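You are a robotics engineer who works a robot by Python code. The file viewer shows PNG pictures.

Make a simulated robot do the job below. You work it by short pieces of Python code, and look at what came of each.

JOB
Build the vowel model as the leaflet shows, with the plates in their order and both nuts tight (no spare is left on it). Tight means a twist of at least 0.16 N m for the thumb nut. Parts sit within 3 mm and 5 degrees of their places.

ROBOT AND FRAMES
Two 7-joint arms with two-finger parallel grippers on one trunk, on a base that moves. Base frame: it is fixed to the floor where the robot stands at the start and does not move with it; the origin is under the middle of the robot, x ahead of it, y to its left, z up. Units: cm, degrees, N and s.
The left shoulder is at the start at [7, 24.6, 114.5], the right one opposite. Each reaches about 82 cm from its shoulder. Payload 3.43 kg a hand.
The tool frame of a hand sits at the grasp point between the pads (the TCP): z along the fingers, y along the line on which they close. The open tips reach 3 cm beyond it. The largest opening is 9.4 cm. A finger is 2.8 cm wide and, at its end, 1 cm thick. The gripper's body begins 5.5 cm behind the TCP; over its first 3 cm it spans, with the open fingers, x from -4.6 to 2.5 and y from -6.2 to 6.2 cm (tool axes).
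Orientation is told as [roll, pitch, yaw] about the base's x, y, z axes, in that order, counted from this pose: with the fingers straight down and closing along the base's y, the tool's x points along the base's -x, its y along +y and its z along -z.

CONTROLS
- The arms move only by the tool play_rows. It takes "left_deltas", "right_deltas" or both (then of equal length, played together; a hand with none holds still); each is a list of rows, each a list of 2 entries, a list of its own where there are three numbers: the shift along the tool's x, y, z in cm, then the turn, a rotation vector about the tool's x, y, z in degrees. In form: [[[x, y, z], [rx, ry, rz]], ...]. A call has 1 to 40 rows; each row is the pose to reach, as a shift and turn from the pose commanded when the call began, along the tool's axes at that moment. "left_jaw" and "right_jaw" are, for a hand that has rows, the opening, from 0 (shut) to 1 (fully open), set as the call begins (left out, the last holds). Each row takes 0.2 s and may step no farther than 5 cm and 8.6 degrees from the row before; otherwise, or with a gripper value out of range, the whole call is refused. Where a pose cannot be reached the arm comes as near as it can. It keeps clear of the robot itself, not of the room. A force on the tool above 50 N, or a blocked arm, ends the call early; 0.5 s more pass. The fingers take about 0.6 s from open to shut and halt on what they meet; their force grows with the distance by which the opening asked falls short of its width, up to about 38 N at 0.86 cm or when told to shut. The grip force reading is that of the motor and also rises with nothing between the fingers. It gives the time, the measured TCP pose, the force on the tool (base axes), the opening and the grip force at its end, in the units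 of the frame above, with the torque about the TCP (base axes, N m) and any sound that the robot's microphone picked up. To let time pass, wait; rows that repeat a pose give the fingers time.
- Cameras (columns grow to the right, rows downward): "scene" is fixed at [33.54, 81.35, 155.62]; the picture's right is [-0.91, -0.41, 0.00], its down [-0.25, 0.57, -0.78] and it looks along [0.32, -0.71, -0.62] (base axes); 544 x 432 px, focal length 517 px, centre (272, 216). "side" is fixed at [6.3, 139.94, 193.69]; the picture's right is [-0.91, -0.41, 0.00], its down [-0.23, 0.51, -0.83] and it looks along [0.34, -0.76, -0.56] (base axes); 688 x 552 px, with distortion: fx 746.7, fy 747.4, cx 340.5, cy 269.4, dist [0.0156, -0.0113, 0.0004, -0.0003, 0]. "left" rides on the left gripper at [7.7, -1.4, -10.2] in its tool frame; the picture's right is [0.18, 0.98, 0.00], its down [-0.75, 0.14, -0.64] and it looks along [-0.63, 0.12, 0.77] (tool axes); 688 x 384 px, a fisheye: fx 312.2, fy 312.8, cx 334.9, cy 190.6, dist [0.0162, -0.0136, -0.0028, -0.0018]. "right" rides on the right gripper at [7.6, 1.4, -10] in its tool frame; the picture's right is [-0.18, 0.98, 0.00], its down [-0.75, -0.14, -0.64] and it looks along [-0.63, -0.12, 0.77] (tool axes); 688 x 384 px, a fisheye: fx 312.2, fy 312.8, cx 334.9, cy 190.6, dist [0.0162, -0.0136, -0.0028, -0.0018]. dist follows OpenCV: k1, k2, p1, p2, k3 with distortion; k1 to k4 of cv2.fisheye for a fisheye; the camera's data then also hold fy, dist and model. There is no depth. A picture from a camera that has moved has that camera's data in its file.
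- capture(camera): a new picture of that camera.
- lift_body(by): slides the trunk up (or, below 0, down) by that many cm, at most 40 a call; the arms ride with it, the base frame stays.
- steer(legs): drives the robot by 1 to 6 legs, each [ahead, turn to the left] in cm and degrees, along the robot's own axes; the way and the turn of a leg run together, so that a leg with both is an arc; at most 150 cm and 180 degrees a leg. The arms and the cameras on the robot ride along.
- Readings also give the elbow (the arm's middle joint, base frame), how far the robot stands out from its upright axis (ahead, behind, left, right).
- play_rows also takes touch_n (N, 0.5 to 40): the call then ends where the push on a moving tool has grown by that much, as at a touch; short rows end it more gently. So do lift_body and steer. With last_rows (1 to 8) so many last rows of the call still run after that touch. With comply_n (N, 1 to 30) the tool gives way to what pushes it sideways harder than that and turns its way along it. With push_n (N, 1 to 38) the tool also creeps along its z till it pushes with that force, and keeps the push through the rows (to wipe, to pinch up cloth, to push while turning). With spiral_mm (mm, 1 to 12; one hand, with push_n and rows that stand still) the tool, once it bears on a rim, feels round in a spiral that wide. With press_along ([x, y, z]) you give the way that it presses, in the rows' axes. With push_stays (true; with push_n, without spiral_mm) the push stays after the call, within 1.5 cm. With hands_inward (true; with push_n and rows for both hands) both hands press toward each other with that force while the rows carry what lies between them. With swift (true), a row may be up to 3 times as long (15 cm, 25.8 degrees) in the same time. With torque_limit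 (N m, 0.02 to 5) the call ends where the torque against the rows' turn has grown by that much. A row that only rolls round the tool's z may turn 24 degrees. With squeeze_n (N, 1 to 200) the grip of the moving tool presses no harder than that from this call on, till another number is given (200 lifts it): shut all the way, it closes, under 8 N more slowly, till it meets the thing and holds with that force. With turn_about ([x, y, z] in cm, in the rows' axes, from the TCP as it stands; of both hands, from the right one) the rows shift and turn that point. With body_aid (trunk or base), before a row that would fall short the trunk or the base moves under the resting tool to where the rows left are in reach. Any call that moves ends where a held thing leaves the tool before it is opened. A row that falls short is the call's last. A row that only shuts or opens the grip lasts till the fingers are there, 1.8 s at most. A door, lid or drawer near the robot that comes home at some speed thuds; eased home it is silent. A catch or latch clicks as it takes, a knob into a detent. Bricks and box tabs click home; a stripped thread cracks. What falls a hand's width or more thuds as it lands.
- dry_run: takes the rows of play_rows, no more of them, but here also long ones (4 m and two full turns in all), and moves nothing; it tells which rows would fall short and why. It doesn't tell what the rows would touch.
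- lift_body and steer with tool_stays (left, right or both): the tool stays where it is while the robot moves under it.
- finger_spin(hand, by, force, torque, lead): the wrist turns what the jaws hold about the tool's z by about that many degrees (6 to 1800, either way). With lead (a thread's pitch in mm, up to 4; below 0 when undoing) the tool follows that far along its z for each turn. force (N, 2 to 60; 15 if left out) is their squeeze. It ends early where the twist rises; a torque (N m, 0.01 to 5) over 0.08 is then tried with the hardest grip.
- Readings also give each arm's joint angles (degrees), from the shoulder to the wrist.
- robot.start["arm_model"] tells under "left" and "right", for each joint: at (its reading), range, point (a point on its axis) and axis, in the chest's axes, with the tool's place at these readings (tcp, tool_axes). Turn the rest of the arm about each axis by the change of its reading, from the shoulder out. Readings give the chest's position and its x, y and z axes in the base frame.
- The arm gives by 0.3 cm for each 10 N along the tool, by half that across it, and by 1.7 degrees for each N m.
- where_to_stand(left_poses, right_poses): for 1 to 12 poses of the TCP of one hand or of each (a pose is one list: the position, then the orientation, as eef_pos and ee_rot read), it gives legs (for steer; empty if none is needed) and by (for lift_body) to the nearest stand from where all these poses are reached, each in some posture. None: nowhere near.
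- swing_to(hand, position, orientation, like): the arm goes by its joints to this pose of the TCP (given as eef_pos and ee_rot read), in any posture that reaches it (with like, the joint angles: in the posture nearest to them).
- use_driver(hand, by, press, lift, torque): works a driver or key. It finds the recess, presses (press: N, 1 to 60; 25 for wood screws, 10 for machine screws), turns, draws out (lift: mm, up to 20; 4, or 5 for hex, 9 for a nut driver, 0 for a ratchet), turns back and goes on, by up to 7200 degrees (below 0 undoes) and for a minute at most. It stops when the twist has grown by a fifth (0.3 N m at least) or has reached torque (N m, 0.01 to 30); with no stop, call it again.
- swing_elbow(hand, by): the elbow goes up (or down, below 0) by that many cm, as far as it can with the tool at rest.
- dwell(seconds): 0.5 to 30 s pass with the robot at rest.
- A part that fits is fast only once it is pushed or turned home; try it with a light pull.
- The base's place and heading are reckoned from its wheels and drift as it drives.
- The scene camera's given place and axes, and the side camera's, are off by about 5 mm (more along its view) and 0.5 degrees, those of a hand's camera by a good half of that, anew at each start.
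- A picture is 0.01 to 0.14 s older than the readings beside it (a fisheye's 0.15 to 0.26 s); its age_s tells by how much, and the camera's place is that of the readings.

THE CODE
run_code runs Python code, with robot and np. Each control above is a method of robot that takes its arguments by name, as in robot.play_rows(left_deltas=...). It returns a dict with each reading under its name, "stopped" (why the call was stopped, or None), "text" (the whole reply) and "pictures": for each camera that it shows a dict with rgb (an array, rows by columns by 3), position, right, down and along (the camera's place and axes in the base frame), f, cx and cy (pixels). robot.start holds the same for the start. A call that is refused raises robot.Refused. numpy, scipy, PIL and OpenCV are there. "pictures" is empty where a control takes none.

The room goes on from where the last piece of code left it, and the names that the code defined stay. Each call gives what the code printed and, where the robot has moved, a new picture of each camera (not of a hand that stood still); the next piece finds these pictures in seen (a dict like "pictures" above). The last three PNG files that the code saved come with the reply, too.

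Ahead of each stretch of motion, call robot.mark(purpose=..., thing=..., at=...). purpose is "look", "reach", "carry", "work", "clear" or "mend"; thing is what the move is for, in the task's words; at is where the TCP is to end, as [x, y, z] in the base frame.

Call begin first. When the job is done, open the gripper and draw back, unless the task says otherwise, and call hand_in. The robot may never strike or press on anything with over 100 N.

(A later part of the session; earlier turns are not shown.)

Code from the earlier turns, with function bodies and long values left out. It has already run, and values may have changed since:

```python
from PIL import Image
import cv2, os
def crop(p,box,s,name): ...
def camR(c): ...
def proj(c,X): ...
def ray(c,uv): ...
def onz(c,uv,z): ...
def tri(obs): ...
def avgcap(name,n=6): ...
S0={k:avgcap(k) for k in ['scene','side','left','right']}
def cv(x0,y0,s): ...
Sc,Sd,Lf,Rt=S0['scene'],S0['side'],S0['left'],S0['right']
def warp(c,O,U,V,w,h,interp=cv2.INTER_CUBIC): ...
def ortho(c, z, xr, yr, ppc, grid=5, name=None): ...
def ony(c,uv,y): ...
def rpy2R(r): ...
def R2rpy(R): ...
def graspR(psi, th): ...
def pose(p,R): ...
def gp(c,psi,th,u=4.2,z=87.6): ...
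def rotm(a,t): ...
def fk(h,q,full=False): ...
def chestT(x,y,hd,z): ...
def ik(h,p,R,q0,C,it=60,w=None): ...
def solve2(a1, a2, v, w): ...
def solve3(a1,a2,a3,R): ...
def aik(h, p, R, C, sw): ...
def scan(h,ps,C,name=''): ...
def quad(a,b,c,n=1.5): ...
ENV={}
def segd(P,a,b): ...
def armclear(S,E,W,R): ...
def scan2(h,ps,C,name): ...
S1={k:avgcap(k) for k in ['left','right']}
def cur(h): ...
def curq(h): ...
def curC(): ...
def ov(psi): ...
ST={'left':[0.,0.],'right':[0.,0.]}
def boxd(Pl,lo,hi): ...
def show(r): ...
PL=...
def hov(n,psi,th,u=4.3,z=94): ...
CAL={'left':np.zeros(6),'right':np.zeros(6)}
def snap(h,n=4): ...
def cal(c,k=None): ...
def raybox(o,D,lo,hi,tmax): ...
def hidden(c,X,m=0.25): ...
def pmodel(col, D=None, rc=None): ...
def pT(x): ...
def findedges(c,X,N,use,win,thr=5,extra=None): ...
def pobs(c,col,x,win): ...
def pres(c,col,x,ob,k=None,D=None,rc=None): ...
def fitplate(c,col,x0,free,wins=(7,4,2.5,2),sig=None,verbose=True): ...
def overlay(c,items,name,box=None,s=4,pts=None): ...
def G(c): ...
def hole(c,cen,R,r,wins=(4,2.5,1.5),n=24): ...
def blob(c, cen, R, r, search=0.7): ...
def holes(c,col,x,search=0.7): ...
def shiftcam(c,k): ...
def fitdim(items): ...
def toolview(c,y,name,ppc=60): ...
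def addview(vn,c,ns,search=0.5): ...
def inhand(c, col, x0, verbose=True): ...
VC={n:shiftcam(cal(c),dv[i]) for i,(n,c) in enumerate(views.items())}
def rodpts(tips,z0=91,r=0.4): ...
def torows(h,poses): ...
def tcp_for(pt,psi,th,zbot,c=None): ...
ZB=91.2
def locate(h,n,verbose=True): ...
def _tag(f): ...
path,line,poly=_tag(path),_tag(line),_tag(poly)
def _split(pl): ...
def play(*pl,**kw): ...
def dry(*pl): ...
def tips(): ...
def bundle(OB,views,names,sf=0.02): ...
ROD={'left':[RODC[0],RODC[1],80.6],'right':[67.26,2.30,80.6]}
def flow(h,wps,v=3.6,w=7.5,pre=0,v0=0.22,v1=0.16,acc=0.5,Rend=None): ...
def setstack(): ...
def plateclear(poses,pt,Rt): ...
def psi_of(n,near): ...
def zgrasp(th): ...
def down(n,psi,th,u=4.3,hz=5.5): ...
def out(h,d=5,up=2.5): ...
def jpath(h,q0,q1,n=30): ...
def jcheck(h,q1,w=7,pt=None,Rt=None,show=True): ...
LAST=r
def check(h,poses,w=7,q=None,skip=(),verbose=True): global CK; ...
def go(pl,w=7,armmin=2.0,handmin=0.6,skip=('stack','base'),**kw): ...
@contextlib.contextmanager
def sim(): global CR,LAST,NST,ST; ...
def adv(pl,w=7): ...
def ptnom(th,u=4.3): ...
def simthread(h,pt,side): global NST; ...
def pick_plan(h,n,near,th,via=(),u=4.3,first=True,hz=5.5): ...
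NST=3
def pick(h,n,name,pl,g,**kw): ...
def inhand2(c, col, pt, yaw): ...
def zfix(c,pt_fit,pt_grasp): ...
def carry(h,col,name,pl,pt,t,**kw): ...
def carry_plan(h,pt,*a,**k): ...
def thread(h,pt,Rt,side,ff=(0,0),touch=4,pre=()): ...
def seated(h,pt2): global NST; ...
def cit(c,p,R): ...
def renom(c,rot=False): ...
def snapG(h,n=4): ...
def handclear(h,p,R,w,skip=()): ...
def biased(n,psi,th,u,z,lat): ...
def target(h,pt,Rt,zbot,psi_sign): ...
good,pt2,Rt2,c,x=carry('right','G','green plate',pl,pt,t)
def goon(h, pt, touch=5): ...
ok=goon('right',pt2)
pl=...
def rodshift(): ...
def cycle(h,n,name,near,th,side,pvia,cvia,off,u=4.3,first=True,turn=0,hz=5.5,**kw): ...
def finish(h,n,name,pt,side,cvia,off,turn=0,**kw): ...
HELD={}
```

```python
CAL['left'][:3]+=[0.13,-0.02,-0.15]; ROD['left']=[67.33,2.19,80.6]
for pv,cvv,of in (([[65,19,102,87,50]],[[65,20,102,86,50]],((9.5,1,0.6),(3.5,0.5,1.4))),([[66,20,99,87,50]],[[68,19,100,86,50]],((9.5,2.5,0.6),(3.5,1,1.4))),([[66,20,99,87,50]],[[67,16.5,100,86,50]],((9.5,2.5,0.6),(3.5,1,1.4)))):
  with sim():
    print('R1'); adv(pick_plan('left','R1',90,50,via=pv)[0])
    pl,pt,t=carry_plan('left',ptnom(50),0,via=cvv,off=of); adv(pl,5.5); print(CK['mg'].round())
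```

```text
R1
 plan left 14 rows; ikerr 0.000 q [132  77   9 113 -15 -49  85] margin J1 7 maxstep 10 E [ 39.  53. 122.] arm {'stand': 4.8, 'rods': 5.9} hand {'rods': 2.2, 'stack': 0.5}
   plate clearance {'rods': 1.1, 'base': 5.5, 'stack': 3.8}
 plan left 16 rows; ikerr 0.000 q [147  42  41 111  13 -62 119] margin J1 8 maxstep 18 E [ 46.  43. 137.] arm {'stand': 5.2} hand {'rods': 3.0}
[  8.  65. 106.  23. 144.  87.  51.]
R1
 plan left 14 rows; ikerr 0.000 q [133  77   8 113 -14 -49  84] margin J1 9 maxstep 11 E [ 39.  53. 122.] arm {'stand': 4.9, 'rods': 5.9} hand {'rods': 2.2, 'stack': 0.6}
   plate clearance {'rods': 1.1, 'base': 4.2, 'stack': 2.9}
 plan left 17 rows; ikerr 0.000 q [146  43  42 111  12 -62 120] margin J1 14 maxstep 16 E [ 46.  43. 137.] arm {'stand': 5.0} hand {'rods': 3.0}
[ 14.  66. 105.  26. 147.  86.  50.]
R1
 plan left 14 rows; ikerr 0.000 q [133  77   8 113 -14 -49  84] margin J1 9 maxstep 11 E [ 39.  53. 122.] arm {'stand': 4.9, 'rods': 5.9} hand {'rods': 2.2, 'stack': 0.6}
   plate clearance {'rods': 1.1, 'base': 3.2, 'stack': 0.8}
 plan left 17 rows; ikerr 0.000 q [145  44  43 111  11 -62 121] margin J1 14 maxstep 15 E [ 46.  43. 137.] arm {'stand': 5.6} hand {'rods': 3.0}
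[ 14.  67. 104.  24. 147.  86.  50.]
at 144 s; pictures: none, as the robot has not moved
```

```python
cycle('left','R1','red plate',90,50,0,[[66,20,99.5,87,50]],[[68,19,100,86,50]],((9.5,2.5,0.6),(3.5,1,1.4)))
```

```text
plan left 14 rows; ikerr 0.000 q [133  77   9 113 -14 -49  84] margin J1 9 maxstep 10 E [ 39.  53. 122.] arm {'stand': 4.8, 'rods': 5.9} hand {'rods': 2.2, 'stack': 0.6}
L t=147.1 [62.17, 27.15, 88.17] err [-0.01  0.31  0.02] [-0.    0.06 -0.02] F [-0.5, -0.7, -0.2] T [0.0, 0.01, -0.02] w 7.17 0.1 q [134, 75, 6, 113, -11, -48, 81] E [39, 52, 123] cz 119.51
plate R [62.61 22.54 86.06 91.33  0.45 -0.37] bias 0.02 holes [-1, 0, 1] n 49 cost 1.0 in tool [ 1.34 -0.29  4.79]
   plate clearance {'rods': 1.1, 'base': 4.0, 'stack': 2.7}
 plan left 17 rows; ikerr 0.000 q [148  41  39 111  15 -62 117] margin J1 17 maxstep 13 E [ 46.  42. 138.] arm {'stand': 5.0} hand {'rods': 3.1}
L t=151.3 [68.12, 6.54, 118.03] err [ 0.05 -0.12 -0.13] [ 0.08 -0.14 -0.05] F [-0.3, -0.3, -2.0] T [0.02, 0.01, 0.01] w 5.49 37.8 q [150, 40, 37, 111, 17, -62, 116] E [45, 42, 138] cz 119.27
held R [ 67.33   1.92 116.08  81.23   0.59   0.27] holes,inliers (3, np.int64(59)) in tool [ 1.49 -0.04  4.82]
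   used [ 1.45 -0.03  4.92]
Traceback (most recent call last):
  File "code61", line 2, in <module>
    cycle('left','R1','red plate',90,50,0,[[66,20,99.5,87,50]],[[68,19,100,86,50]],((9.5,2.5,0.6),(3.5,1,1.4)))
    ~~~~~^^^^^^^^^^^^^^^^^^^^^^^^^^^^^^^^^^^^^^^^^^^^^^^^^^^^^^^^^^^^^^^^^^^^^^^^^^^^^^^^^^^^^^^^^^^^^^^^^^^^^^
  File "code59", line 14, in cycle
    finish(h,n,name,pt,side,cvia,off,turn,**kw)
    ~~~~~~^^^^^^^^^^^^^^^^^^^^^^^^^^^^^^^^^^^^^
  File "code59", line 17, in finish
    good,pt2,Rt2,c,x=carry(h,n[0],name,pl,pt,t,**kw); HELD.update(pt=pt2,Rt=Rt2); assert good,'in hand'
                                                                                         ^^^^
AssertionError: in hand
at 151 s; pictures: scene, left, side
```

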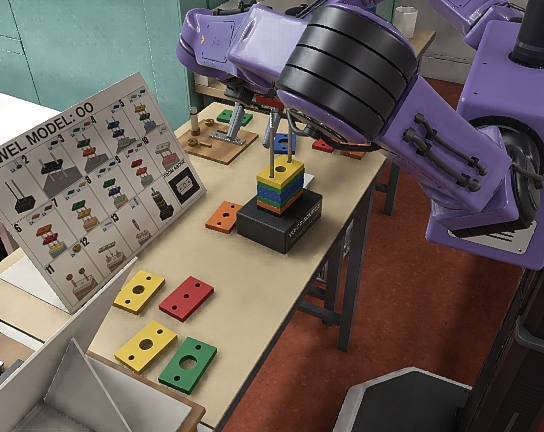

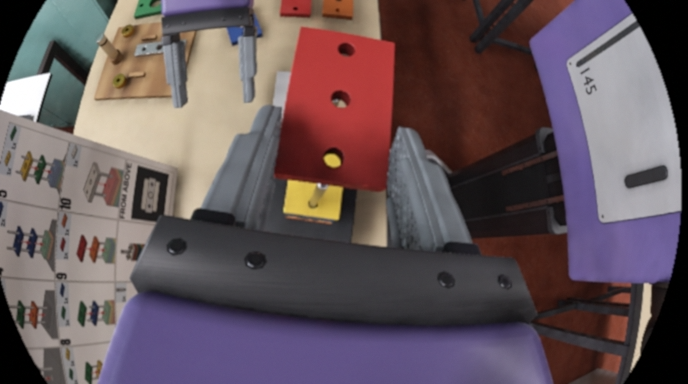

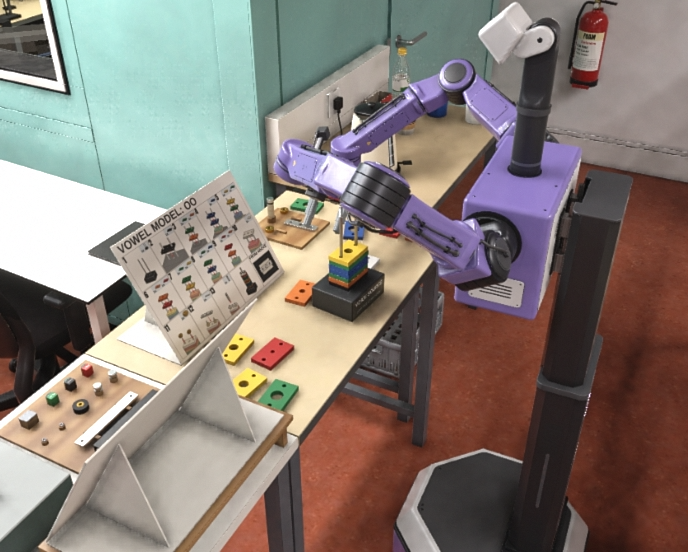

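```python
def carry(h,col,name,pl,pt,t,**kw):
    robot.mark(purpose='carry',thing=name,at=[t[0],t[1],t[2]-114.9+ZB+1.2*NST])
    r=go(pl,w=5.5,**{h+'_jaw':0.0},**kw); c=snapG(h); x,pt2,Rt2,qual=inhand2(c,col,pt,ROD[h][2]); pt3=(zfix(c,pt2,pt)+pt2)/2
    good=abs(r[h+'_gripper_width']-5.47)<0.12 and np.linalg.norm((pt3-pt)[[0,2]])<0.3 and abs(pt3[1])<0.3 and abs(x[5])<2.5 and abs(x[4])<2 and qual[0]>=2
    print('   used',pt3.round(2),'gap',c['gap']); return good,pt3,Rt2,c,x
pt2=np.array([1.47,-0.035,4.87]); Rt2=HELD['Rt']
ok=thread('left',pt2,Rt2,0,touch=5)
if ok: seated('left',pt2)
```

```text
plan left 27 rows; ikerr 0.000 q [130  40  35 113   9 -44  95] margin J1 21 maxstep 1 E [ 51.  42. 132.] arm {'rods': 6.1} hand {'rods': 2.7, 'stack': 0.0}
L t=158.6 [68.17, 6.83, 102.83] err [0.08 0.03 0.38] [-0.01 -0.06 -0.09] F [-0.7, 0.2, 1.2] T [0.01, 0.03, -0.01] w 5.49 38.3 q [130, 40, 35, 113, 9, -45, 96] E [51, 42, 133] cz 119.42
   ! ["stopped in row 27 (left hand): the force on the tool changed by as much as was asked; the commanded pose now lies on the row's line, as far along as the tool got"]
   plate bottom 99.63 (expected 99.60), centre [67.4   2.22]
stack 8 [67.36  2.2  80.6 ]
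at 159 s; pictures: scene, left, side
```

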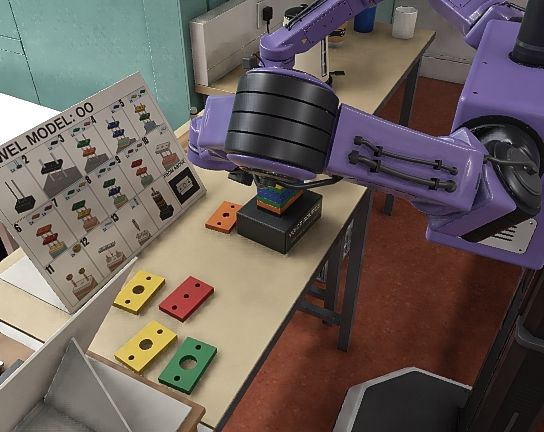

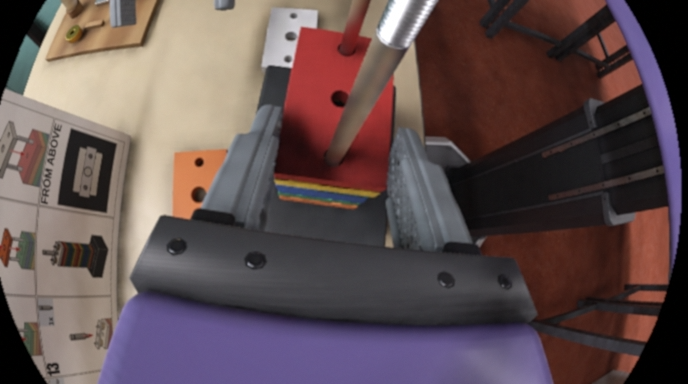

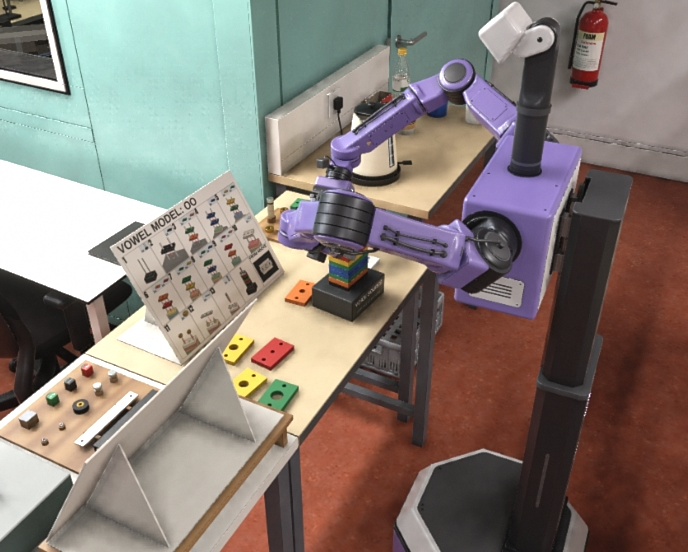

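```python
PL['Y2']=(83.2,30.8,89.1); PL['G1']=(66.75,40.65,89.7); PL['R2']=(74.4,28.55,81.3); PL['O1']=(78.95,4.72,91.3)
def plan_Lturn(): return flow('left',[out('left',4.5,3),[73,20,109,45,25],[79,26,105,-40,15],[82.5,26.5,98,-90.9,25]],pre=1)
OFL=((9.5,0,0.6),(3.5,0,1.4))
def carry_side(h,pt,via):
    # hand on the -y side, coming from +y: pass over the tips high enough
    th=ST[h][1]; a=ROD[h][2]-180; R=graspR(a,th); pt=np.array([pt[0],0,pt[2]]); t=np.array([ROD[h][0],ROD[h][1],114.9+1.2])-R@pt; p,_=cur(h)
    W=[[*(p+[0,0,4]),*ST[h]]]+[list(v) for v in via]+[[*(t-ov(a)*13+[1.5,0,1.2]),a,th],[*(t-ov(a)*4+[0.3,0,1.5]),a,th],[*t,a,th]]
    pl=flow(h,W,pre=1,v0=0.35,v1=0.25); plateclear(pl[0][3:],pt,R.T@pT([0,0,0,a])[1]); return pl,pt,t
with sim():
    adv(plan_Lturn()); print(CK['mg'].round())
    print('O1'); adv(pick_plan('right','O1',-90,50,first=False)[0])
    pl,pt,t=carry_plan('right',ptnom(50),1,via=[[78,-6,104,-93,50]],off=((7.5,6,0.8),(3,2,1.4))); adv(pl,5.5); simthread('right',pt,1)
    adv(flow('right',[out('right',5,3),[78,-22,107,-135,40],hov('G3',psi_of('G3',-180),30,z=96)],pre=1)); print(CK['mg'].round())
    print('Y2'); adv(pick_plan('left','Y2',-90,30,first=False)[0])
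    pl,pt,t=carry_side('left',ptnom(30),[[78,22,107,-94,30]]); adv(pl,5.5); print(CK['mg'].round()); simthread('left',pt,1)
    p,_=cur('left')
    adv(flow('left',[[*(p+[0,0,5]),*ST['left']],[*(p+[0,0,13]),*ST['left']],[68,12,118.5,-95,30],[67,33,104,-90,30]],pre=1)); print(CK['mg'].round())
    print('G3'); adv(pick_plan('right','G3',-180,30,first=False)[0])
    pl,pt,t=carry_plan('right',ptnom(30),1,via=[[84,-27,104,-150,30]],off=((9.5,5,0.6),(3.5,1.5,1.4))); adv(pl,5.5); print(CK['mg'].round()); simthread('right',pt,1)
```

```text
plan left 31 rows; ikerr 0.000 q [ 109   31   55   81  -55 -104  -13] margin J1 29 maxstep 10 E [ 57.  37. 126.] arm {'rods': 6.1} hand {'rods': 2.9, 'stack': 0.6}
[ 29.  54.  92.  31. 109.  56.  69.]
O1
 plan right 9 rows; ikerr 0.000 q [ 98  18  43  77  18 -39  85] margin J2 41 maxstep 5 E [ 60. -32. 121.] arm {'base': 4.7} hand {'leaflet': 3.8, 'base': 0.4, 'stack': 3.7}
   plate clearance {'rods': 1.1, 'base': 1.8, 'stack': 5.2}
 plan right 16 rows; ikerr 0.000 q [160  32  34 122  21 -35 118] margin J1 8 maxstep 7 E [ 42. -39. 143.] arm {'base': 4.7} hand {'rods': 3.0, 'base': 1.0}
 plan right 23 rows; ikerr 0.000 q [137  34  35 126  12 -15  98] margin J1 11 maxstep 1 E [ 50. -40. 136.] arm {'rods': 5.7} hand {'rods': 2.7, 'stack': 0.5}
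 plan right 19 rows; ikerr 0.000 q [121  10  -8  69  31 -27 152] margin J1 11 maxstep 7 E [ 57. -30. 131.] arm {'rods': 5.7} hand {'rods': 3.3, 'stack': 0.6}
[ 11.  33. 112.  15. 133. 137.  20.]
Y2
 plan left 7 rows; ikerr 0.000 q [ 97  24  52  72 -64 -97 -13] margin J2 47 maxstep 3 E [ 59.  34. 121.] arm {} hand {'leaflet': 1.7}
   plate clearance {'rods': 1.1}
 plan left 18 rows; ikerr 0.000 q [ 140   -7   63   80   -4 -127   13] margin J2 16 maxstep 6 E [ 51.  18. 140.] arm {} hand {'leaflet': 2.4, 'rods': 3.1}
[ 28.  16.  84.  48. 100.  36. 159.]
 plan left 21 rows; ikerr 0.000 q [ 127   -9   60   87  -22 -110   14] margin J2 14 maxstep 1 E [ 55.  18. 135.] arm {'rods': 2.9} hand {'rods': 1.7, 'stack': 0.4}
 plan left 20 rows; ikerr 0.000 q [ 135   56   42  122  -52 -118    5] margin J2 14 maxstep 6 E [ 46.  47. 130.] arm {'rods': 2.9} hand {'rods': 1.7, 'stack': 0.7}
[ 25.  14.  84.  22. 112.  38. 158.]
G3
 plan right 6 rows; ikerr 0.000 q [110  12  -4  64  30 -21 147] margin J7 21 maxstep 3 E [ 59. -31. 126.] arm {} hand {'rtable': 3.1}
   plate clearance {'rods': 1.1}
 plan right 20 rows; ikerr 0.000 q [169  12  31 113  25 -53 133] margin J1 0 maxstep 8 E [ 40. -29. 147.] arm {} hand {'rtable': 3.8, 'rods': 3.1}
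[  0.  34. 116.  31. 134. 102.  22.]
 plan right 19 rows; ikerr 0.000 q [155  11  29 120  19 -31 119] margin J1 2 maxstep 1 E [ 46. -29. 144.] arm {'rods': 3.2} hand {'rods': 1.7, 'stack': 0.4}
at 159 s; pictures: none, as the robot has not moved
```

```python
pl=plan_Lturn()
robot.mark(purpose='clear',thing='red plate',at=[82.5,26.5,98])
r=go(pl,left_jaw=0.76)
c,x=locate('right','O1')
cycle('right','O1','orange plate',-90,50,1,[],[[78,-6,104,-93,50]],((7.5,6,0.8),(3,2,1.4)),first=False)
```

```text
plan left 31 rows; ikerr 0.000 q [ 109   31   55   81  -55 -104  -13] margin J1 29 maxstep 10 E [ 57.  37. 126.] arm {'rods': 6.1} hand {'rods': 2.9, 'stack': 0.6}
L t=165.4 [82.37, 26.51, 98.05] err [-0.13  0.01  0.05] [ 0.1  -0.09  0.16] F [0.3, 1.1, -0.1] T [0.0, 0.01, -0.01] w 7.11 0.0 q [109, 31, 55, 82, -55, -104, -12] E [57, 37, 126] cz 119.63
O1 map [78.95  4.72 86.15 91.3 ] edges [78.84  4.81 86.15 91.13] holes [78.85  4.82 86.15 91.13] S 6.42
 plan right 9 rows; ikerr 0.000 q [ 98  18  43  77  18 -38  84] margin J2 41 maxstep 5 E [ 60. -32. 121.] arm {'base': 4.5} hand {'leaflet': 3.9, 'base': 0.2, 'stack': 3.5}
R t=167.7 [78.91, 0.43, 88.1] err [-0.02 -0.09 -0.05] [0.3  0.13 0.22] F [-0.6, -0.5, -0.1] T [-0.01, -0.01, 0.0] w 7.2 0.0 q [98, 17, 42, 77, 20, -39, 84] E [60, -31, 122] cz 119.63
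plate O [78.85  4.65 85.96 90.96  0.34  0.33] bias 0.04 holes [-1, 0, 1] n 48 cost 0.9 in tool [1.06 0.06 4.61]
   plate clearance {'rods': 1.1, 'base': 1.7, 'stack': 5.1}
 plan right 16 rows; ikerr 0.000 q [161  31  33 122  22 -35 117] margin J1 8 maxstep 7 E [ 42. -38. 143.] arm {'base': 4.5} hand {'rods': 3.1, 'base': 0.9}
R t=171.7 [66.54, -1.94, 118.52] err [-0.09 -0.03  0.27] [-0.11 -0.05  0.52] F [0.0, -0.8, -0.5] T [-0.04, 0.01, 0.0] w 5.47 38.1 q [161, 32, 34, 122, 22, -36, 118] E [42, -38, 143] cz 119.5
held O [ 67.2    2.38 116.57  81.08   0.41   0.06] holes,inliers (3, np.int64(67)) in tool [ 1.28 -0.06  4.58]
   used [ 1.24 -0.07  4.68] gap [0.09 0.06 0.05]
 plan right 25 rows; ikerr 0.000 q [136  34  35 126  12 -14  97] margin J1 10 maxstep 1 E [ 50. -40. 136.] arm {'rods': 5.8} hand {'rods': 2.7, 'stack': 0.2}
R t=178.4 [66.62, -1.97, 104.09] err [0.03 0.11 0.38] [ 0.22  0.09 -0.08] F [-0.4, 0.8, 1.7] T [0.08, 0.02, -0.03] w 5.47 38.2 q [137, 34, 35, 126, 14, -15, 96] E [50, -39, 136] cz 119.48
   ! ["stopped in row 25 (right hand): the force on the tool changed by as much as was asked; the commanded pose now lies on the row's line, as far along as the tool got"]
   plate bottom 100.85 (expected 100.80), centre [67.26  2.37]
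stack 9 [67.24  2.3  80.7 ]
at 178 s; pictures: scene, right, left, side
```

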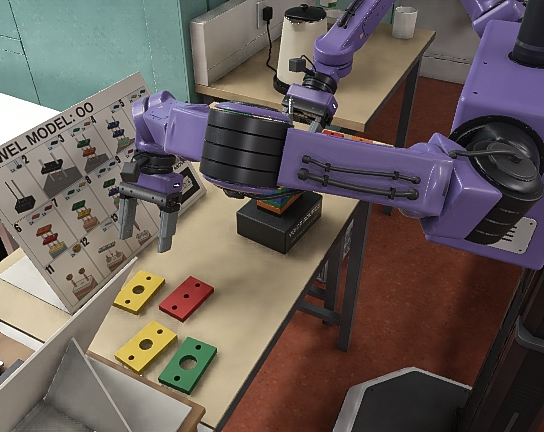

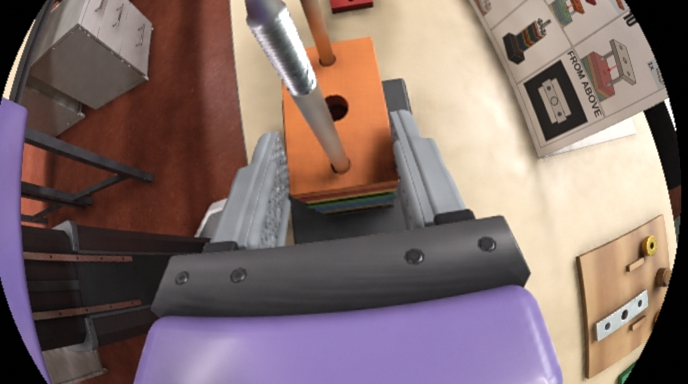

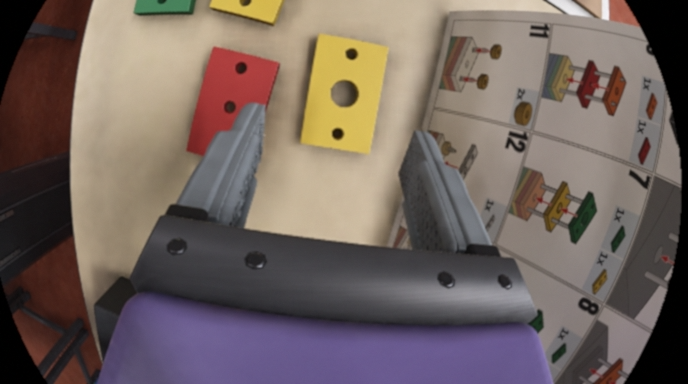

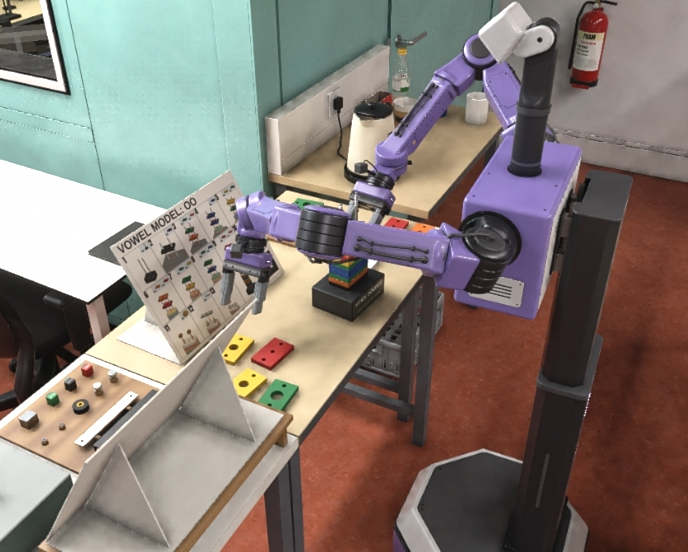

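```python
Scc=VC['Sc']
kp=ENV['kettle']
def ovl(c,box,s,pts):
    im=np.array(Image.fromarray(c['rgb']).crop(box).resize((int((box[2]-box[0])*s),int((box[3]-box[1])*s)),Image.BICUBIC))
    for u in proj(c,pts): cv2.circle(im,tuple(np.round((u+0.5-box[:2])*s).astype(int).tolist()),1,(0,255,255),-1)
    return im
Image.fromarray(ovl(Scc,(250,0,360,110),7,kp)).save('a.png')
Image.fromarray(ovl(S0['left'],(0,130,110,290),5,kp)).save('b.png')
Image.fromarray(ovl(cal(S1['right']),(90,160,230,340),5,kp)).save('c.png')
```

```text
at 178 s; pictures: a.png, b.png, c.png
```

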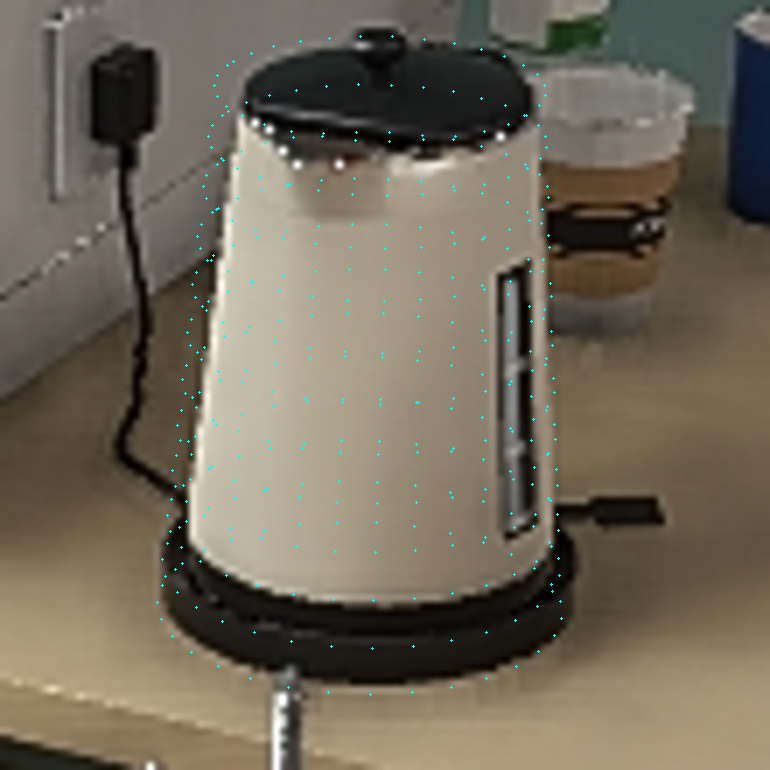

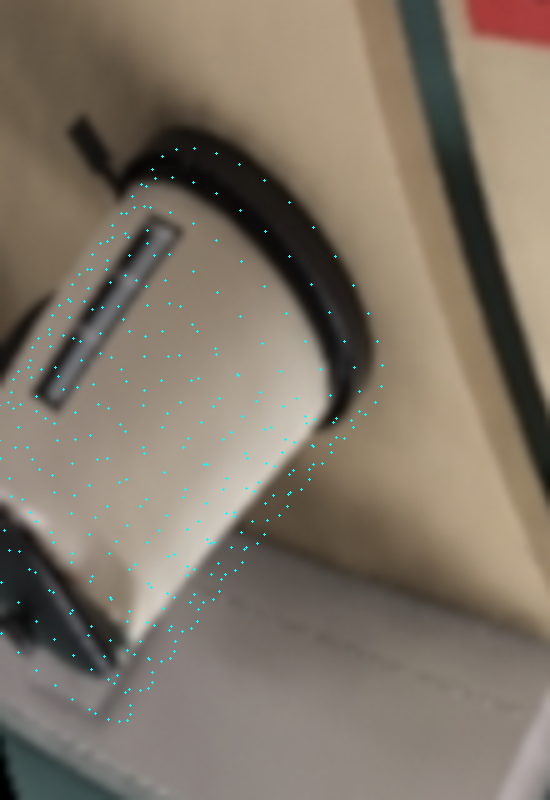

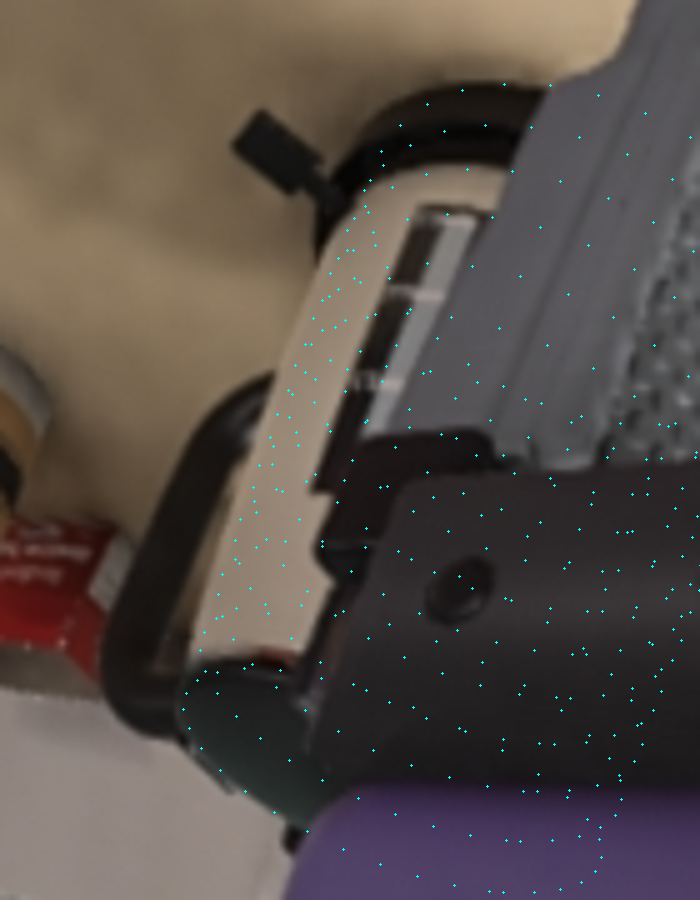

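```python
ENV['kettle']=np.r_[ENV['kettle'],[[x,-50.3,z] for x in (84,85,86,87) for z in (106,107,108,109)]]
def plan_Rto_G3(): return flow('right',[out('right',5,3),[79,-22,106,-135,50],hov('G3',psi_of('G3',-180),50,z=96)],pre=1)
def plan_Lback(tgt):
    p,_=cur('left'); s=ST['left']; o=ov(s[0])
    return flow('left',[[*(p+o*0.3+[0,0,4]),*s],[*np.r_[(p+o*0.5)[:2],116.5],*s],[67,6,119,-97,s[1]],[67.5,18,116,-93,s[1]],tgt],pre=1)
def setswivel(h,sw):
    p,R=cur(h); q=curq(h); so=aik(h,p,R,curC(),sw); q1,E=min(so,key=lambda a:np.abs(a[0]-q).sum()); LAST[h+'_joint angles']=q1; print('  swivel',sw,q1.round(),E.round())
for sw in (None,55):
  print('======',sw)
  with sim():
    adv(plan_Rto_G3())
    if sw: setswivel('right',sw)
    NST=10; setstack()
    print('G3'); adv(pick_plan('right','G3',-180,50,first=False)[0])
    pl,pt,t=carry_plan('right',ptnom(50),1,via=[[84,-27,103,-150,50]],off=((9.5,5,0.6),(3.5,1.5,1.4))); adv(pl,5.5); simthread('right',pt,1)
    print('B3'); adv(pick_plan('right','B3',-70,25,via=[[75,-22,104,-80,32]],u=4.4)[0])
    pl,pt,t=carry_plan('right',ptnom(25,4.4),1,via=[[77,-24,104,-82,25]],off=((9.5,5,0.6),(3.5,1.5,1.4))); adv(pl,5.5); print(CK['mg'].round()); simthread('right',pt,1)
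    adv(flow('right',[out('right',4,3),[68,-22,107,-97,20],hov('O3',psi_of('O3',-90),15,u=2.5,z=97)],pre=1)); NST+=1; setstack()
    print('O3'); adv(pick_plan('right','O3',-90,15,first=False,u=2.5)[0])
    pl,pt,t=carry_plan('right',ptnom(15,2.5),1,via=[[69,-28,104,-95,15]],off=((9.5,5,0.6),(3.5,1.5,1.4))); adv(pl,5.5); print(CK['mg'].round()); simthread('right',pt,1)
```

```text
====== None
 plan right 19 rows; ikerr 0.000 q [121  36  17  83  24   9 112] margin J1 14 maxstep 6 E [ 53. -41. 129.] arm {'rods': 5.7} hand {'rods': 3.3, 'stack': 0.6}
G3
 plan right 6 rows; ikerr 0.000 q [104  40  31  76  12  13 111] margin J1 51 maxstep 5 E [ 54. -42. 122.] arm {'rtable': 6.5} hand {'rtable': 3.0}
   plate clearance {'rods': 1.1}
 plan right 20 rows; ikerr 0.000 q [162  30  32 122  26 -36 114] margin J1 5 maxstep 8 E [ 42. -38. 143.] arm {'rtable': 6.5} hand {'rtable': 3.4, 'rods': 3.0}
 plan right 19 rows; ikerr 0.000 q [142  33  33 126  19 -18  96] margin J1 9 maxstep 1 E [ 49. -39. 138.] arm {'rods': 5.7} hand {'rods': 2.7, 'stack': 0.4}
B3
 plan right 18 rows; ikerr 0.000 q [109  32  19  64  10 -73  77] margin J1 14 maxstep 9 E [ 56. -39. 125.] arm {'kettle': 4.2, 'rods': 5.7} hand {'rods': 3.3, 'stack': 0.7}
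   plate clearance {'rods': 1.1}
 plan right 18 rows; ikerr 0.000 q [169  10  31 111  23 -57 138] margin J1 0 maxstep 7 E [ 40. -28. 147.] arm {'kettle': 4.2} hand {'rods': 3.2}
[  0.  33. 116.  33. 141.  88.  34.]
 plan right 17 rows; ikerr 0.000 q [158   7  30 118  17 -37 127] margin J1 2 maxstep 1 E [ 45. -27. 145.] arm {'rods': 3.3} hand {'rods': 1.2, 'stack': 0.2}
 plan right 17 rows; ikerr 0.000 q [167  37 -23 125 -13 -43  93] margin J1 3 maxstep 5 E [ 39. -43. 141.] arm {'rods': 3.3} hand {'rods': 1.2, 'stack': 0.7}
O3
 plan right 6 rows; ikerr 0.000 q [149  43 -17 120 -20 -29  89] margin J1 5 maxstep 5 E [ 44. -45. 136.] arm {} hand {}
   plate clearance {'rods': 1.1}
 plan right 19 rows; ikerr 0.000 q [169  -1  32 104  26 -67 145] margin J1 0 maxstep 6 E [ 39. -22. 147.] arm {} hand {'rods': 3.0}
[  0.  22. 115.  21. 138.  93.  27.]
 plan right 14 rows; ikerr 0.000 q [163  -4  31 110  22 -51 137] margin J1 1 maxstep 1 E [ 42. -21. 146.] arm {'rods': 3.6} hand {'rods': 1.9, 'stack': 0.3}
====== 55
 plan right 19 rows; ikerr 0.000 q [121  36  17  83  24   9 112] margin J1 14 maxstep 6 E [ 53. -41. 129.] arm {'rods': 5.7} hand {'rods': 3.3, 'stack': 0.6}
  swivel 55 [111.  49.  39.  83.  50.  20.  62.] [ 51. -45. 125.]
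G3
 plan right 6 rows; ikerr 0.000 q [94 48 50 76 33 18 74] margin J1 61 maxstep 5 E [ 52. -45. 119.] arm {'rtable': 6.5} hand {'rtable': 3.0}
   plate clearance {'rods': 1.1}
 plan right 20 rows; ikerr 0.000 q [167  21  26 122  45 -40 101] margin J1 0 maxstep 18 E [ 40. -34. 146.] arm {'rtable': 6.5} hand {'rtable': 3.4, 'rods': 3.0}
 plan right 19 rows; ikerr 0.000 q [147  27  29 126  43 -21  77] margin J1 4 maxstep 1 E [ 48. -36. 140.] arm {'rods': 5.7} hand {'rods': 2.7, 'stack': 0.4}
B3
 plan right 18 rows; ikerr 0.000 q [111  25   8  64  24 -73  70] margin J1 10 maxstep 9 E [ 57. -37. 126.] arm {'kettle': 4.2, 'rods': 5.7} hand {'rods': 3.3, 'stack': 0.7}
   plate clearance {'rods': 1.1}
 plan right 18 rows; ikerr 0.000 q [169  10  32 111  22 -57 138] margin J1 0 maxstep 15 E [ 40. -28. 147.] arm {'kettle': 4.2} hand {'rods': 3.2}
[  0.  32. 115.  33. 129.  88.  34.]
 plan right 17 rows; ikerr 0.000 q [158   7  30 118  17 -37 127] margin J1 2 maxstep 1 E [ 45. -27. 145.] arm {'rods': 3.3} hand {'rods': 1.2, 'stack': 0.2}
 plan right 17 rows; ikerr 0.000 q [167  37 -23 125 -13 -43  94] margin J1 3 maxstep 5 E [ 39. -43. 141.] arm {'rods': 3.3} hand {'rods': 1.2, 'stack': 0.7}
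O3
 plan right 6 rows; ikerr 0.000 q [150  43 -17 120 -21 -29  90] margin J1 4 maxstep 5 E [ 44. -45. 136.] arm {} hand {}
   plate clearance {'rods': 1.1}
 plan right 19 rows; ikerr 0.000 q [169  -1  32 104  25 -66 145] margin J1 0 maxstep 6 E [ 40. -23. 147.] arm {} hand {'rods': 3.0}
[  0.  22. 115.  21. 139.  93.  27.]
 plan right 14 rows; ikerr 0.000 q [162  -4  31 110  22 -51 138] margin J1 2 maxstep 1 E [ 43. -21. 146.] arm {'rods': 3.6} hand {'rods': 1.9, 'stack': 0.3}
at 178 s; pictures: none, as the robot has not moved
```

```python
def simlift(d,stay=True):
    LAST['chest position']=list(np.array(LAST['chest position'])+[0,0,d])
    for h in ('left','right'):
        if stay: 
            p,R=cur(h); q=curq(h); C=curC()
            for k in np.linspace(1,0,7)[1:]: q,e=ik(h,p+[0,0,d*k],R,q,C)
            LAST[h+'_joint angles']=q
        else: LAST[h+'_eef_pos']=cur(h)[0]+[0,0,d]
with sim():
    adv(plan_Rto_G3()); simlift(6,False)
    print('Y2'); adv(pick_plan('left','Y2',-90,30,first=False)[0])
    pl,pt,t=carry_side('left',ptnom(30),[[78,22,107,-94,30]]); adv(pl,5.5); simthread('left',pt,1)
    adv(plan_Lback([66.8,33,102,-90,30]))
    print('G3'); adv(pick_plan('right','G3',-180,50,first=False)[0])
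    pl,pt,t=carry_plan('right',ptnom(50),1,via=[[84,-27,103,-150,50]],off=((9.5,5,0.6),(3.5,1.5,1.4))); adv(pl,5.5); simthread('right',pt,1)
    print('B3'); adv(pick_plan('right','B3',-70,28,via=[[75,-22,104,-80,32]],u=4.3)[0])
    pl,pt,t=carry_plan('right',ptnom(28),1,via=[[77,-24,104,-82,28]],off=((9.5,5,0.6),(3.5,1.5,1.4))); adv(pl,5.5); simthread('right',pt,1)
    adv(flow('right',[out('right',4,3),[69,-22,106,-97,32],hov('O3',psi_of('O3',-90),35,u=3.5,z=96)],pre=1))
    print('G1'); adv(pick_plan('left','G1',-90,30,first=False)[0])
    pl,pt,t=carry_side('left',ptnom(30),[[70,27,107,-94,30]]); adv(pl,5.5); simthread('left',pt,1)
    adv(plan_Lback([73,23,104,-98,30]))
    print('O3'); adv(pick_plan('right','O3',-90,35,first=False,u=3.5)[0])
    pl,pt,t=carry_plan('right',ptnom(35,3.5),1,via=[[69,-28,103,-95,35]],off=((9.5,5,0.6),(3.5,1.5,1.4))); adv(pl,5.5); simthread('right',pt,1)
    print('R3'); adv(pick_plan('right','R3',-90,35,via=[[70,-28,104,-95,35]],u=3.5)[0])
    pl,pt,t=carry_plan('right',ptnom(35,3.5),1,via=[[71,-28,103,-95,35]],off=((9.5,5,0.6),(3.5,1.5,1.4))); adv(pl,5.5); simthread('right',pt,1)
    print('W'); adv(pick_plan('right','W',-90,35,via=[[69,-15,106,-96,35]],u=3.5)[0])
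    pl,pt,t=carry_plan('right',ptnom(35,3.5),1,via=[[71,-16,103,-95,35]],off=((9.5,4,0.6),(3.5,1.5,1.4))); adv(pl,5.5); simthread('right',pt,1)
```

```text
plan right 19 rows; ikerr 0.000 q [121  36  17  83  24   9 112] margin J1 14 maxstep 6 E [ 53. -41. 129.] arm {'rods': 5.7} hand {'rods': 3.3, 'stack': 0.6}
Y2
 plan left 8 rows; ikerr 0.000 q [ 89  21  51  65 -69 -91 -15] margin J2 44 maxstep 4 E [ 60.  32. 123.] arm {} hand {'leaflet': 1.7}
   plate clearance {'rods': 1.1}
 plan left 18 rows; ikerr 0.000 q [ 133   -6   63   85  -13 -120   15] margin J2 17 maxstep 6 E [ 53.  19. 144.] arm {} hand {'leaflet': 2.4, 'rods': 3.1}
 plan left 21 rows; ikerr 0.000 q [ 119  -10   58   87  -31 -106   16] margin J2 13 maxstep 1 E [ 57.  17. 138.] arm {'rods': 2.9} hand {'rods': 1.7, 'stack': 0.4}
 plan left 20 rows; ikerr 0.000 q [ 124   54   40  121  -66 -107    6] margin J2 13 maxstep 6 E [ 48.  47. 134.] arm {'rods': 2.9} hand {'rods': 1.7, 'stack': 0.7}
G3
 plan right 8 rows; ikerr 0.000 q [ 89  40  42  67   4  13 112] margin J1 51 maxstep 8 E [ 55. -42. 123.] arm {'rtable': 6.5} hand {'rtable': 3.0}
   plate clearance {'rods': 1.1}
 plan right 20 rows; ikerr 0.000 q [151  33  34 125  16 -25 110] margin J1 14 maxstep 8 E [ 46. -39. 146.] arm {'rtable': 6.5} hand {'rtable': 3.4, 'rods': 3.0}
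 plan right 19 rows; ikerr 0.000 q [129  35  36 124   8 -10  94] margin J4 18 maxstep 1 E [ 52. -40. 139.] arm {'rods': 5.7} hand {'rods': 2.7, 'stack': 0.4}
B3
 plan right 18 rows; ikerr 0.000 q [ 95  32  28  53  10 -75  74] margin J4 15 maxstep 9 E [ 57. -39. 125.] arm {'kettle': 3.5, 'rods': 5.7} hand {'rods': 3.3, 'stack': 0.7}
   plate clearance {'rods': 1.1}
 plan right 18 rows; ikerr 0.000 q [162  12  32 117  16 -42 132] margin J1 6 maxstep 8 E [ 43. -29. 152.] arm {'kettle': 3.5} hand {'rods': 3.1}
 plan right 17 rows; ikerr 0.000 q [148  10  30 120  10 -24 121] margin J1 9 maxstep 1 E [ 49. -28. 148.] arm {'rods': 3.5} hand {'rods': 1.4, 'stack': 0.4}
 plan right 17 rows; ikerr 0.000 q [162  62 -25 111  -8 -51  79] margin J1 8 maxstep 5 E [ 38. -51. 136.] arm {'rods': 3.5} hand {'rods': 1.4, 'stack': 0.7}
G1
 plan left 8 rows; ikerr 0.000 q [103  52  38 110 -88 -89   2] margin J4 23 maxstep 5 E [ 51.  46. 127.] arm {} hand {}
   plate clearance {'stand': 4.5, 'rods': 1.1}
 plan left 19 rows; ikerr 0.000 q [ 134   -7   63   85  -13 -120   15] margin J2 16 maxstep 6 E [ 53.  19. 144.] arm {} hand {'rods': 3.1}
 plan left 16 rows; ikerr 0.000 q [ 123   -9   59   88  -26 -109   15] margin J2 14 maxstep 1 E [ 56.  18. 140.] arm {'rods': 4.4} hand {'rods': 2.1, 'stack': 0.4}
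 plan left 17 rows; ikerr 0.000 q [ 118   33   50  107  -57 -105    2] margin J2 14 maxstep 7 E [ 55.  39. 136.] arm {'rods': 4.4} hand {'rods': 2.1, 'stack': 0.7}
O3
 plan right 6 rows; ikerr 0.000 q [138  72  -6 103 -17 -47  78] margin J1 10 maxstep 6 E [ 39. -52. 130.] arm {'rtable': 5.6} hand {'rtable': 2.3}
   plate clearance {'rods': 1.1}
 plan right 19 rows; ikerr 0.000 q [158  19  34 119  13 -36 129] margin J1 10 maxstep 9 E [ 44. -33. 150.] arm {'rtable': 5.6} hand {'rtable': 2.3, 'rods': 3.0}
 plan right 14 rows; ikerr 0.000 q [147  17  33 121   7 -22 120] margin J1 13 maxstep 1 E [ 49. -32. 148.] arm {'rods': 4.7} hand {'rods': 2.7, 'stack': 0.4}
R3
 plan right 19 rows; ikerr 0.000 q [114  60  16  87  -1 -54  75] margin J1 13 maxstep 9 E [ 46. -49. 129.] arm {'rtable': 5.6, 'rods': 4.7} hand {'rtable': 2.3, 'rods': 2.7, 'stack': 0.7}
   plate clearance {'rods': 1.1}
 plan right 18 rows; ikerr 0.000 q [158  19  34 119  12 -36 129] margin J1 10 maxstep 8 E [ 44. -33. 150.] arm {'rtable': 5.6} hand {'rtable': 2.3, 'rods': 3.0}
 plan right 12 rows; ikerr 0.000 q [148  18  33 121   8 -24 121] margin J1 13 maxstep 1 E [ 48. -32. 148.] arm {'rods': 5.5} hand {'rods': 2.7, 'stack': 0.4}
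W
 plan right 15 rows; ikerr 0.000 q [109  39  26 104  -8 -21  88] margin J1 14 maxstep 7 E [ 54. -42. 131.] arm {'rods': 5.5} hand {'rods': 3.3, 'stack': 0.7}
   plate clearance {'rods': 1.1, 'base': 3.3, 'stack': 3.4}
 plan right 15 rows; ikerr 0.000 q [158  19  34 119  13 -36 129] margin J1 9 maxstep 7 E [ 44. -33. 150.] arm {} hand {'rods': 3.0}
 plan right 10 rows; ikerr 0.000 q [150  18  33 121   9 -26 122] margin J1 13 maxstep 1 E [ 48. -32. 149.] arm {'rods': 6.4} hand {'rods': 2.7, 'stack': 0.4}
at 178 s; pictures: none, as the robot has not moved
```

```python
hv=hov('G3',psi_of('G3',-180),50,z=93.6)
pl=flow('right',[out('right',5,3),[79,-22,105,-135,50],[90,-33,97,-168,50],hv],pre=1)
robot.mark(purpose='clear',thing='orange plate',at=hv[:3])
r=go(pl,right_jaw=0.76)
cG3,x=locate('right','G3')
c,x=locate('left','Y2')
pl,g=pick_plan('left','Y2',-90,30,first=False)
good,ptY,c=pick('left','Y2','yellow plate',pl,g); print(good,ptnom(30).round(2))
```

```text
plan right 19 rows; ikerr 0.000 q [116  38  21  81  22  11 109] margin J4 15 maxstep 6 E [ 54. -42. 127.] arm {'rods': 5.7} hand {'rods': 3.3, 'stack': 0.6}
R t=183.0 [93.76, -36.75, 93.42] err [-0.01 -0.23 -0.18] [0.06 0.1  0.01] F [0.1, -0.3, 0.4] T [-0.02, -0.02, 0.0] w 7.18 0.0 q [116, 37, 20, 81, 20, 10, 112] E [54, -42, 127] cz 119.43
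G3 map [ 98.07 -36.31  86.15   2.77] edges [ 97.93 -36.18  86.15   2.39] holes [ 97.93 -36.19  86.15   2.35] S 6.43
Y2 map [83.2  30.8  86.15 89.1 ] edges [83.26 30.81 86.15 89.3 ] holes [83.26 30.81 86.15 89.32] S 6.43
 plan left 7 rows; ikerr 0.000 q [ 97  24  52  72 -64 -97 -13] margin J2 47 maxstep 3 E [ 59.  34. 121.] arm {} hand {'leaflet': 1.6}
L t=184.9 [83.28, 26.51, 88.32] err [ 0.07 -0.01 -0.13] [ 0.1   0.17 -0.11] F [-0.1, 0.6, 0.1] T [-0.01, 0.03, 0.01] w 7.11 0.1 q [99, 23, 50, 72, -62, -96, -13] E [59, 34, 121] cz 118.77
plate Y [83.27 30.74 86.09 89.1  -0.02  0.36] bias 0.07 holes [-1, 0, 1] n 44 cost 1.0 in tool [ 2.56 -0.02  4.13]
True [2.58 0.   4.12]
at 185 s; pictures: scene, right, left, side
```

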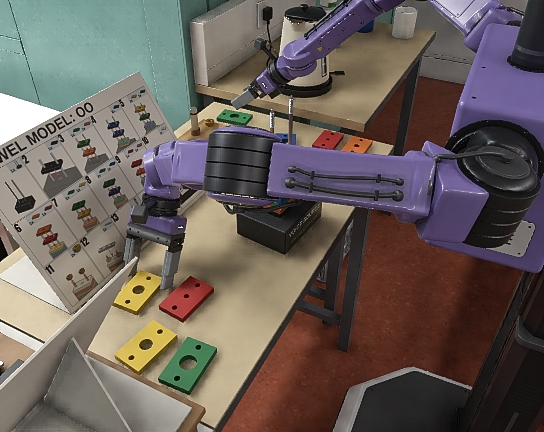

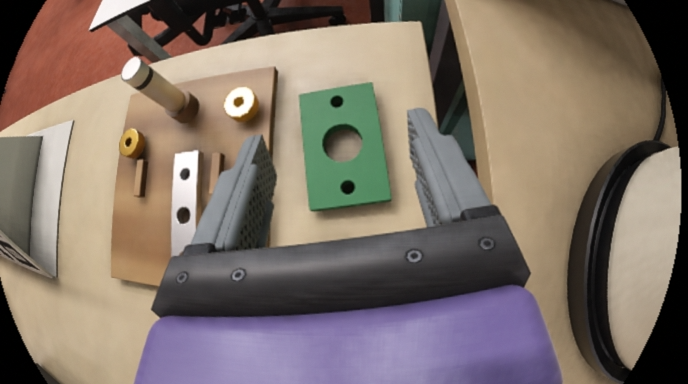

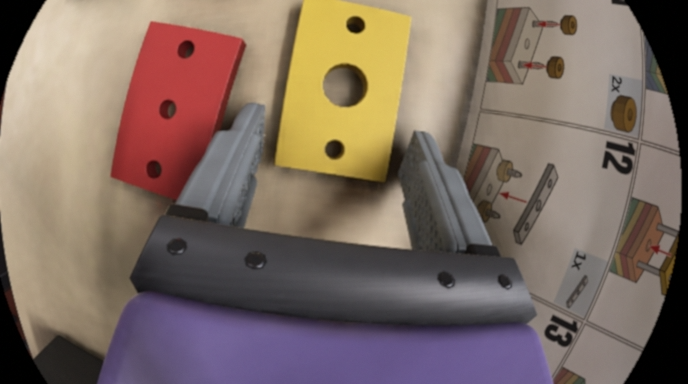

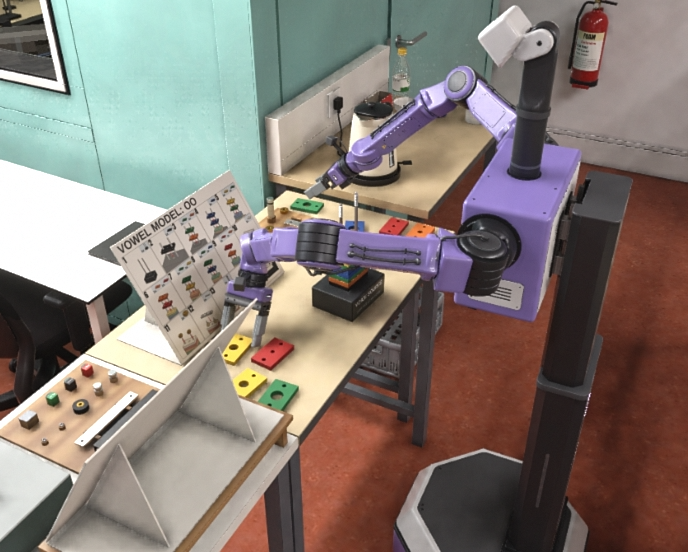

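```python
cLeaf=c
robot.mark(purpose='carry',thing='yellow plate',at=[66.6,-2,106.6])
r=play(line('left',[0,0,0],1),left_jaw=0.0); assert abs(r['left_gripper_width']-5.47)<0.12
r=robot.lift_body(by=6.5); LAST=r; print(r['stopped'],r['chest position'],r['left_eef_pos'],r['right_eef_pos'],r['trunk travel left (down, up)'])
ROD['left']=[67.30,2.25,80.65]
def carry_side(h,pt,via,lift=4,pre=1):
    th=ST[h][1]; a=ROD[h][2]-180; R=graspR(a,th); pt=np.array([pt[0],0,pt[2]]); t=np.array([ROD[h][0],ROD[h][1],114.7+1.2])-R@pt; p,_=cur(h)
    W=([[*(p+[0,0,lift]),*ST[h]]] if lift else [])+[list(v) for v in via]+[[*(t-ov(a)*13+[1.5,0,1.4]),a,th],[*(t-ov(a)*4+[0.3,0,1.7]),a,th],[*t,a,th]]
    pl=flow(h,W,pre=pre,v0=0.35,v1=0.25); plateclear(pl[0][3:],pt,R.T@pT([0,0,0,a])[1]); return pl,pt,t
pl,pt,t=carry_side('left',ptY,[[78,22,108,-94,30]],lift=0,pre=0)
good,pt2,Rt2,c,x=carry('left','Y','yellow plate',pl,pt,t); print(good)
def tips(h='left'): 
    c_=np.array([*ROD[h][:2],113.7]); return np.array([c_+ov(ROD[h][2])*3.2,c_-ov(ROD[h][2])*3.2])
overlay(c,[('Y',x)],'a.png',box=(260,0,430,230),s=5,pts=tips())
```

```text
L t=186.0 [83.23, 26.46, 88.34] err [-0.01 -0.   -0.04] [0.19 0.14 0.01] F [1.0, -0.3, -0.6] T [0.03, -0.03, -0.02] w 5.49 38.1 q [99, 23, 50, 72, -62, -96, -13] E [59, 34, 121] cz 118.77
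None [24.62, 0.0, 125.36] [83.18, 26.55, 94.91] [93.83, -36.65, 99.92] [-83.3, 0.7]
   plate clearance {'rods': 0.9}
 plan left 16 rows; ikerr 0.000 q [ 134   -7   62   86  -13 -119   14] margin J2 16 maxstep 6 E [ 53.  19. 144.] arm {} hand {'rods': 3.0}
L t=191.4 [66.86, -2.12, 118.06] err [ 0.25 -0.15 -0.13] [-0.23 -0.14  0.15] F [0.0, 0.2, -1.5] T [-0.04, 0.01, 0.01] w 5.49 38.1 q [134, -7, 62, 85, -13, -118, 13] E [53, 18, 144] cz 125.32
held Y [ 67.54   2.16 115.81  81.07   0.65   0.1 ] holes,inliers (3, np.int64(51)) in tool [2.57 0.02 4.08]
   used [2.56 0.02 4.1 ] gap [-0.05  0.15  0.02]
True
at 191 s; pictures: scene, right, left, side, a.png
```

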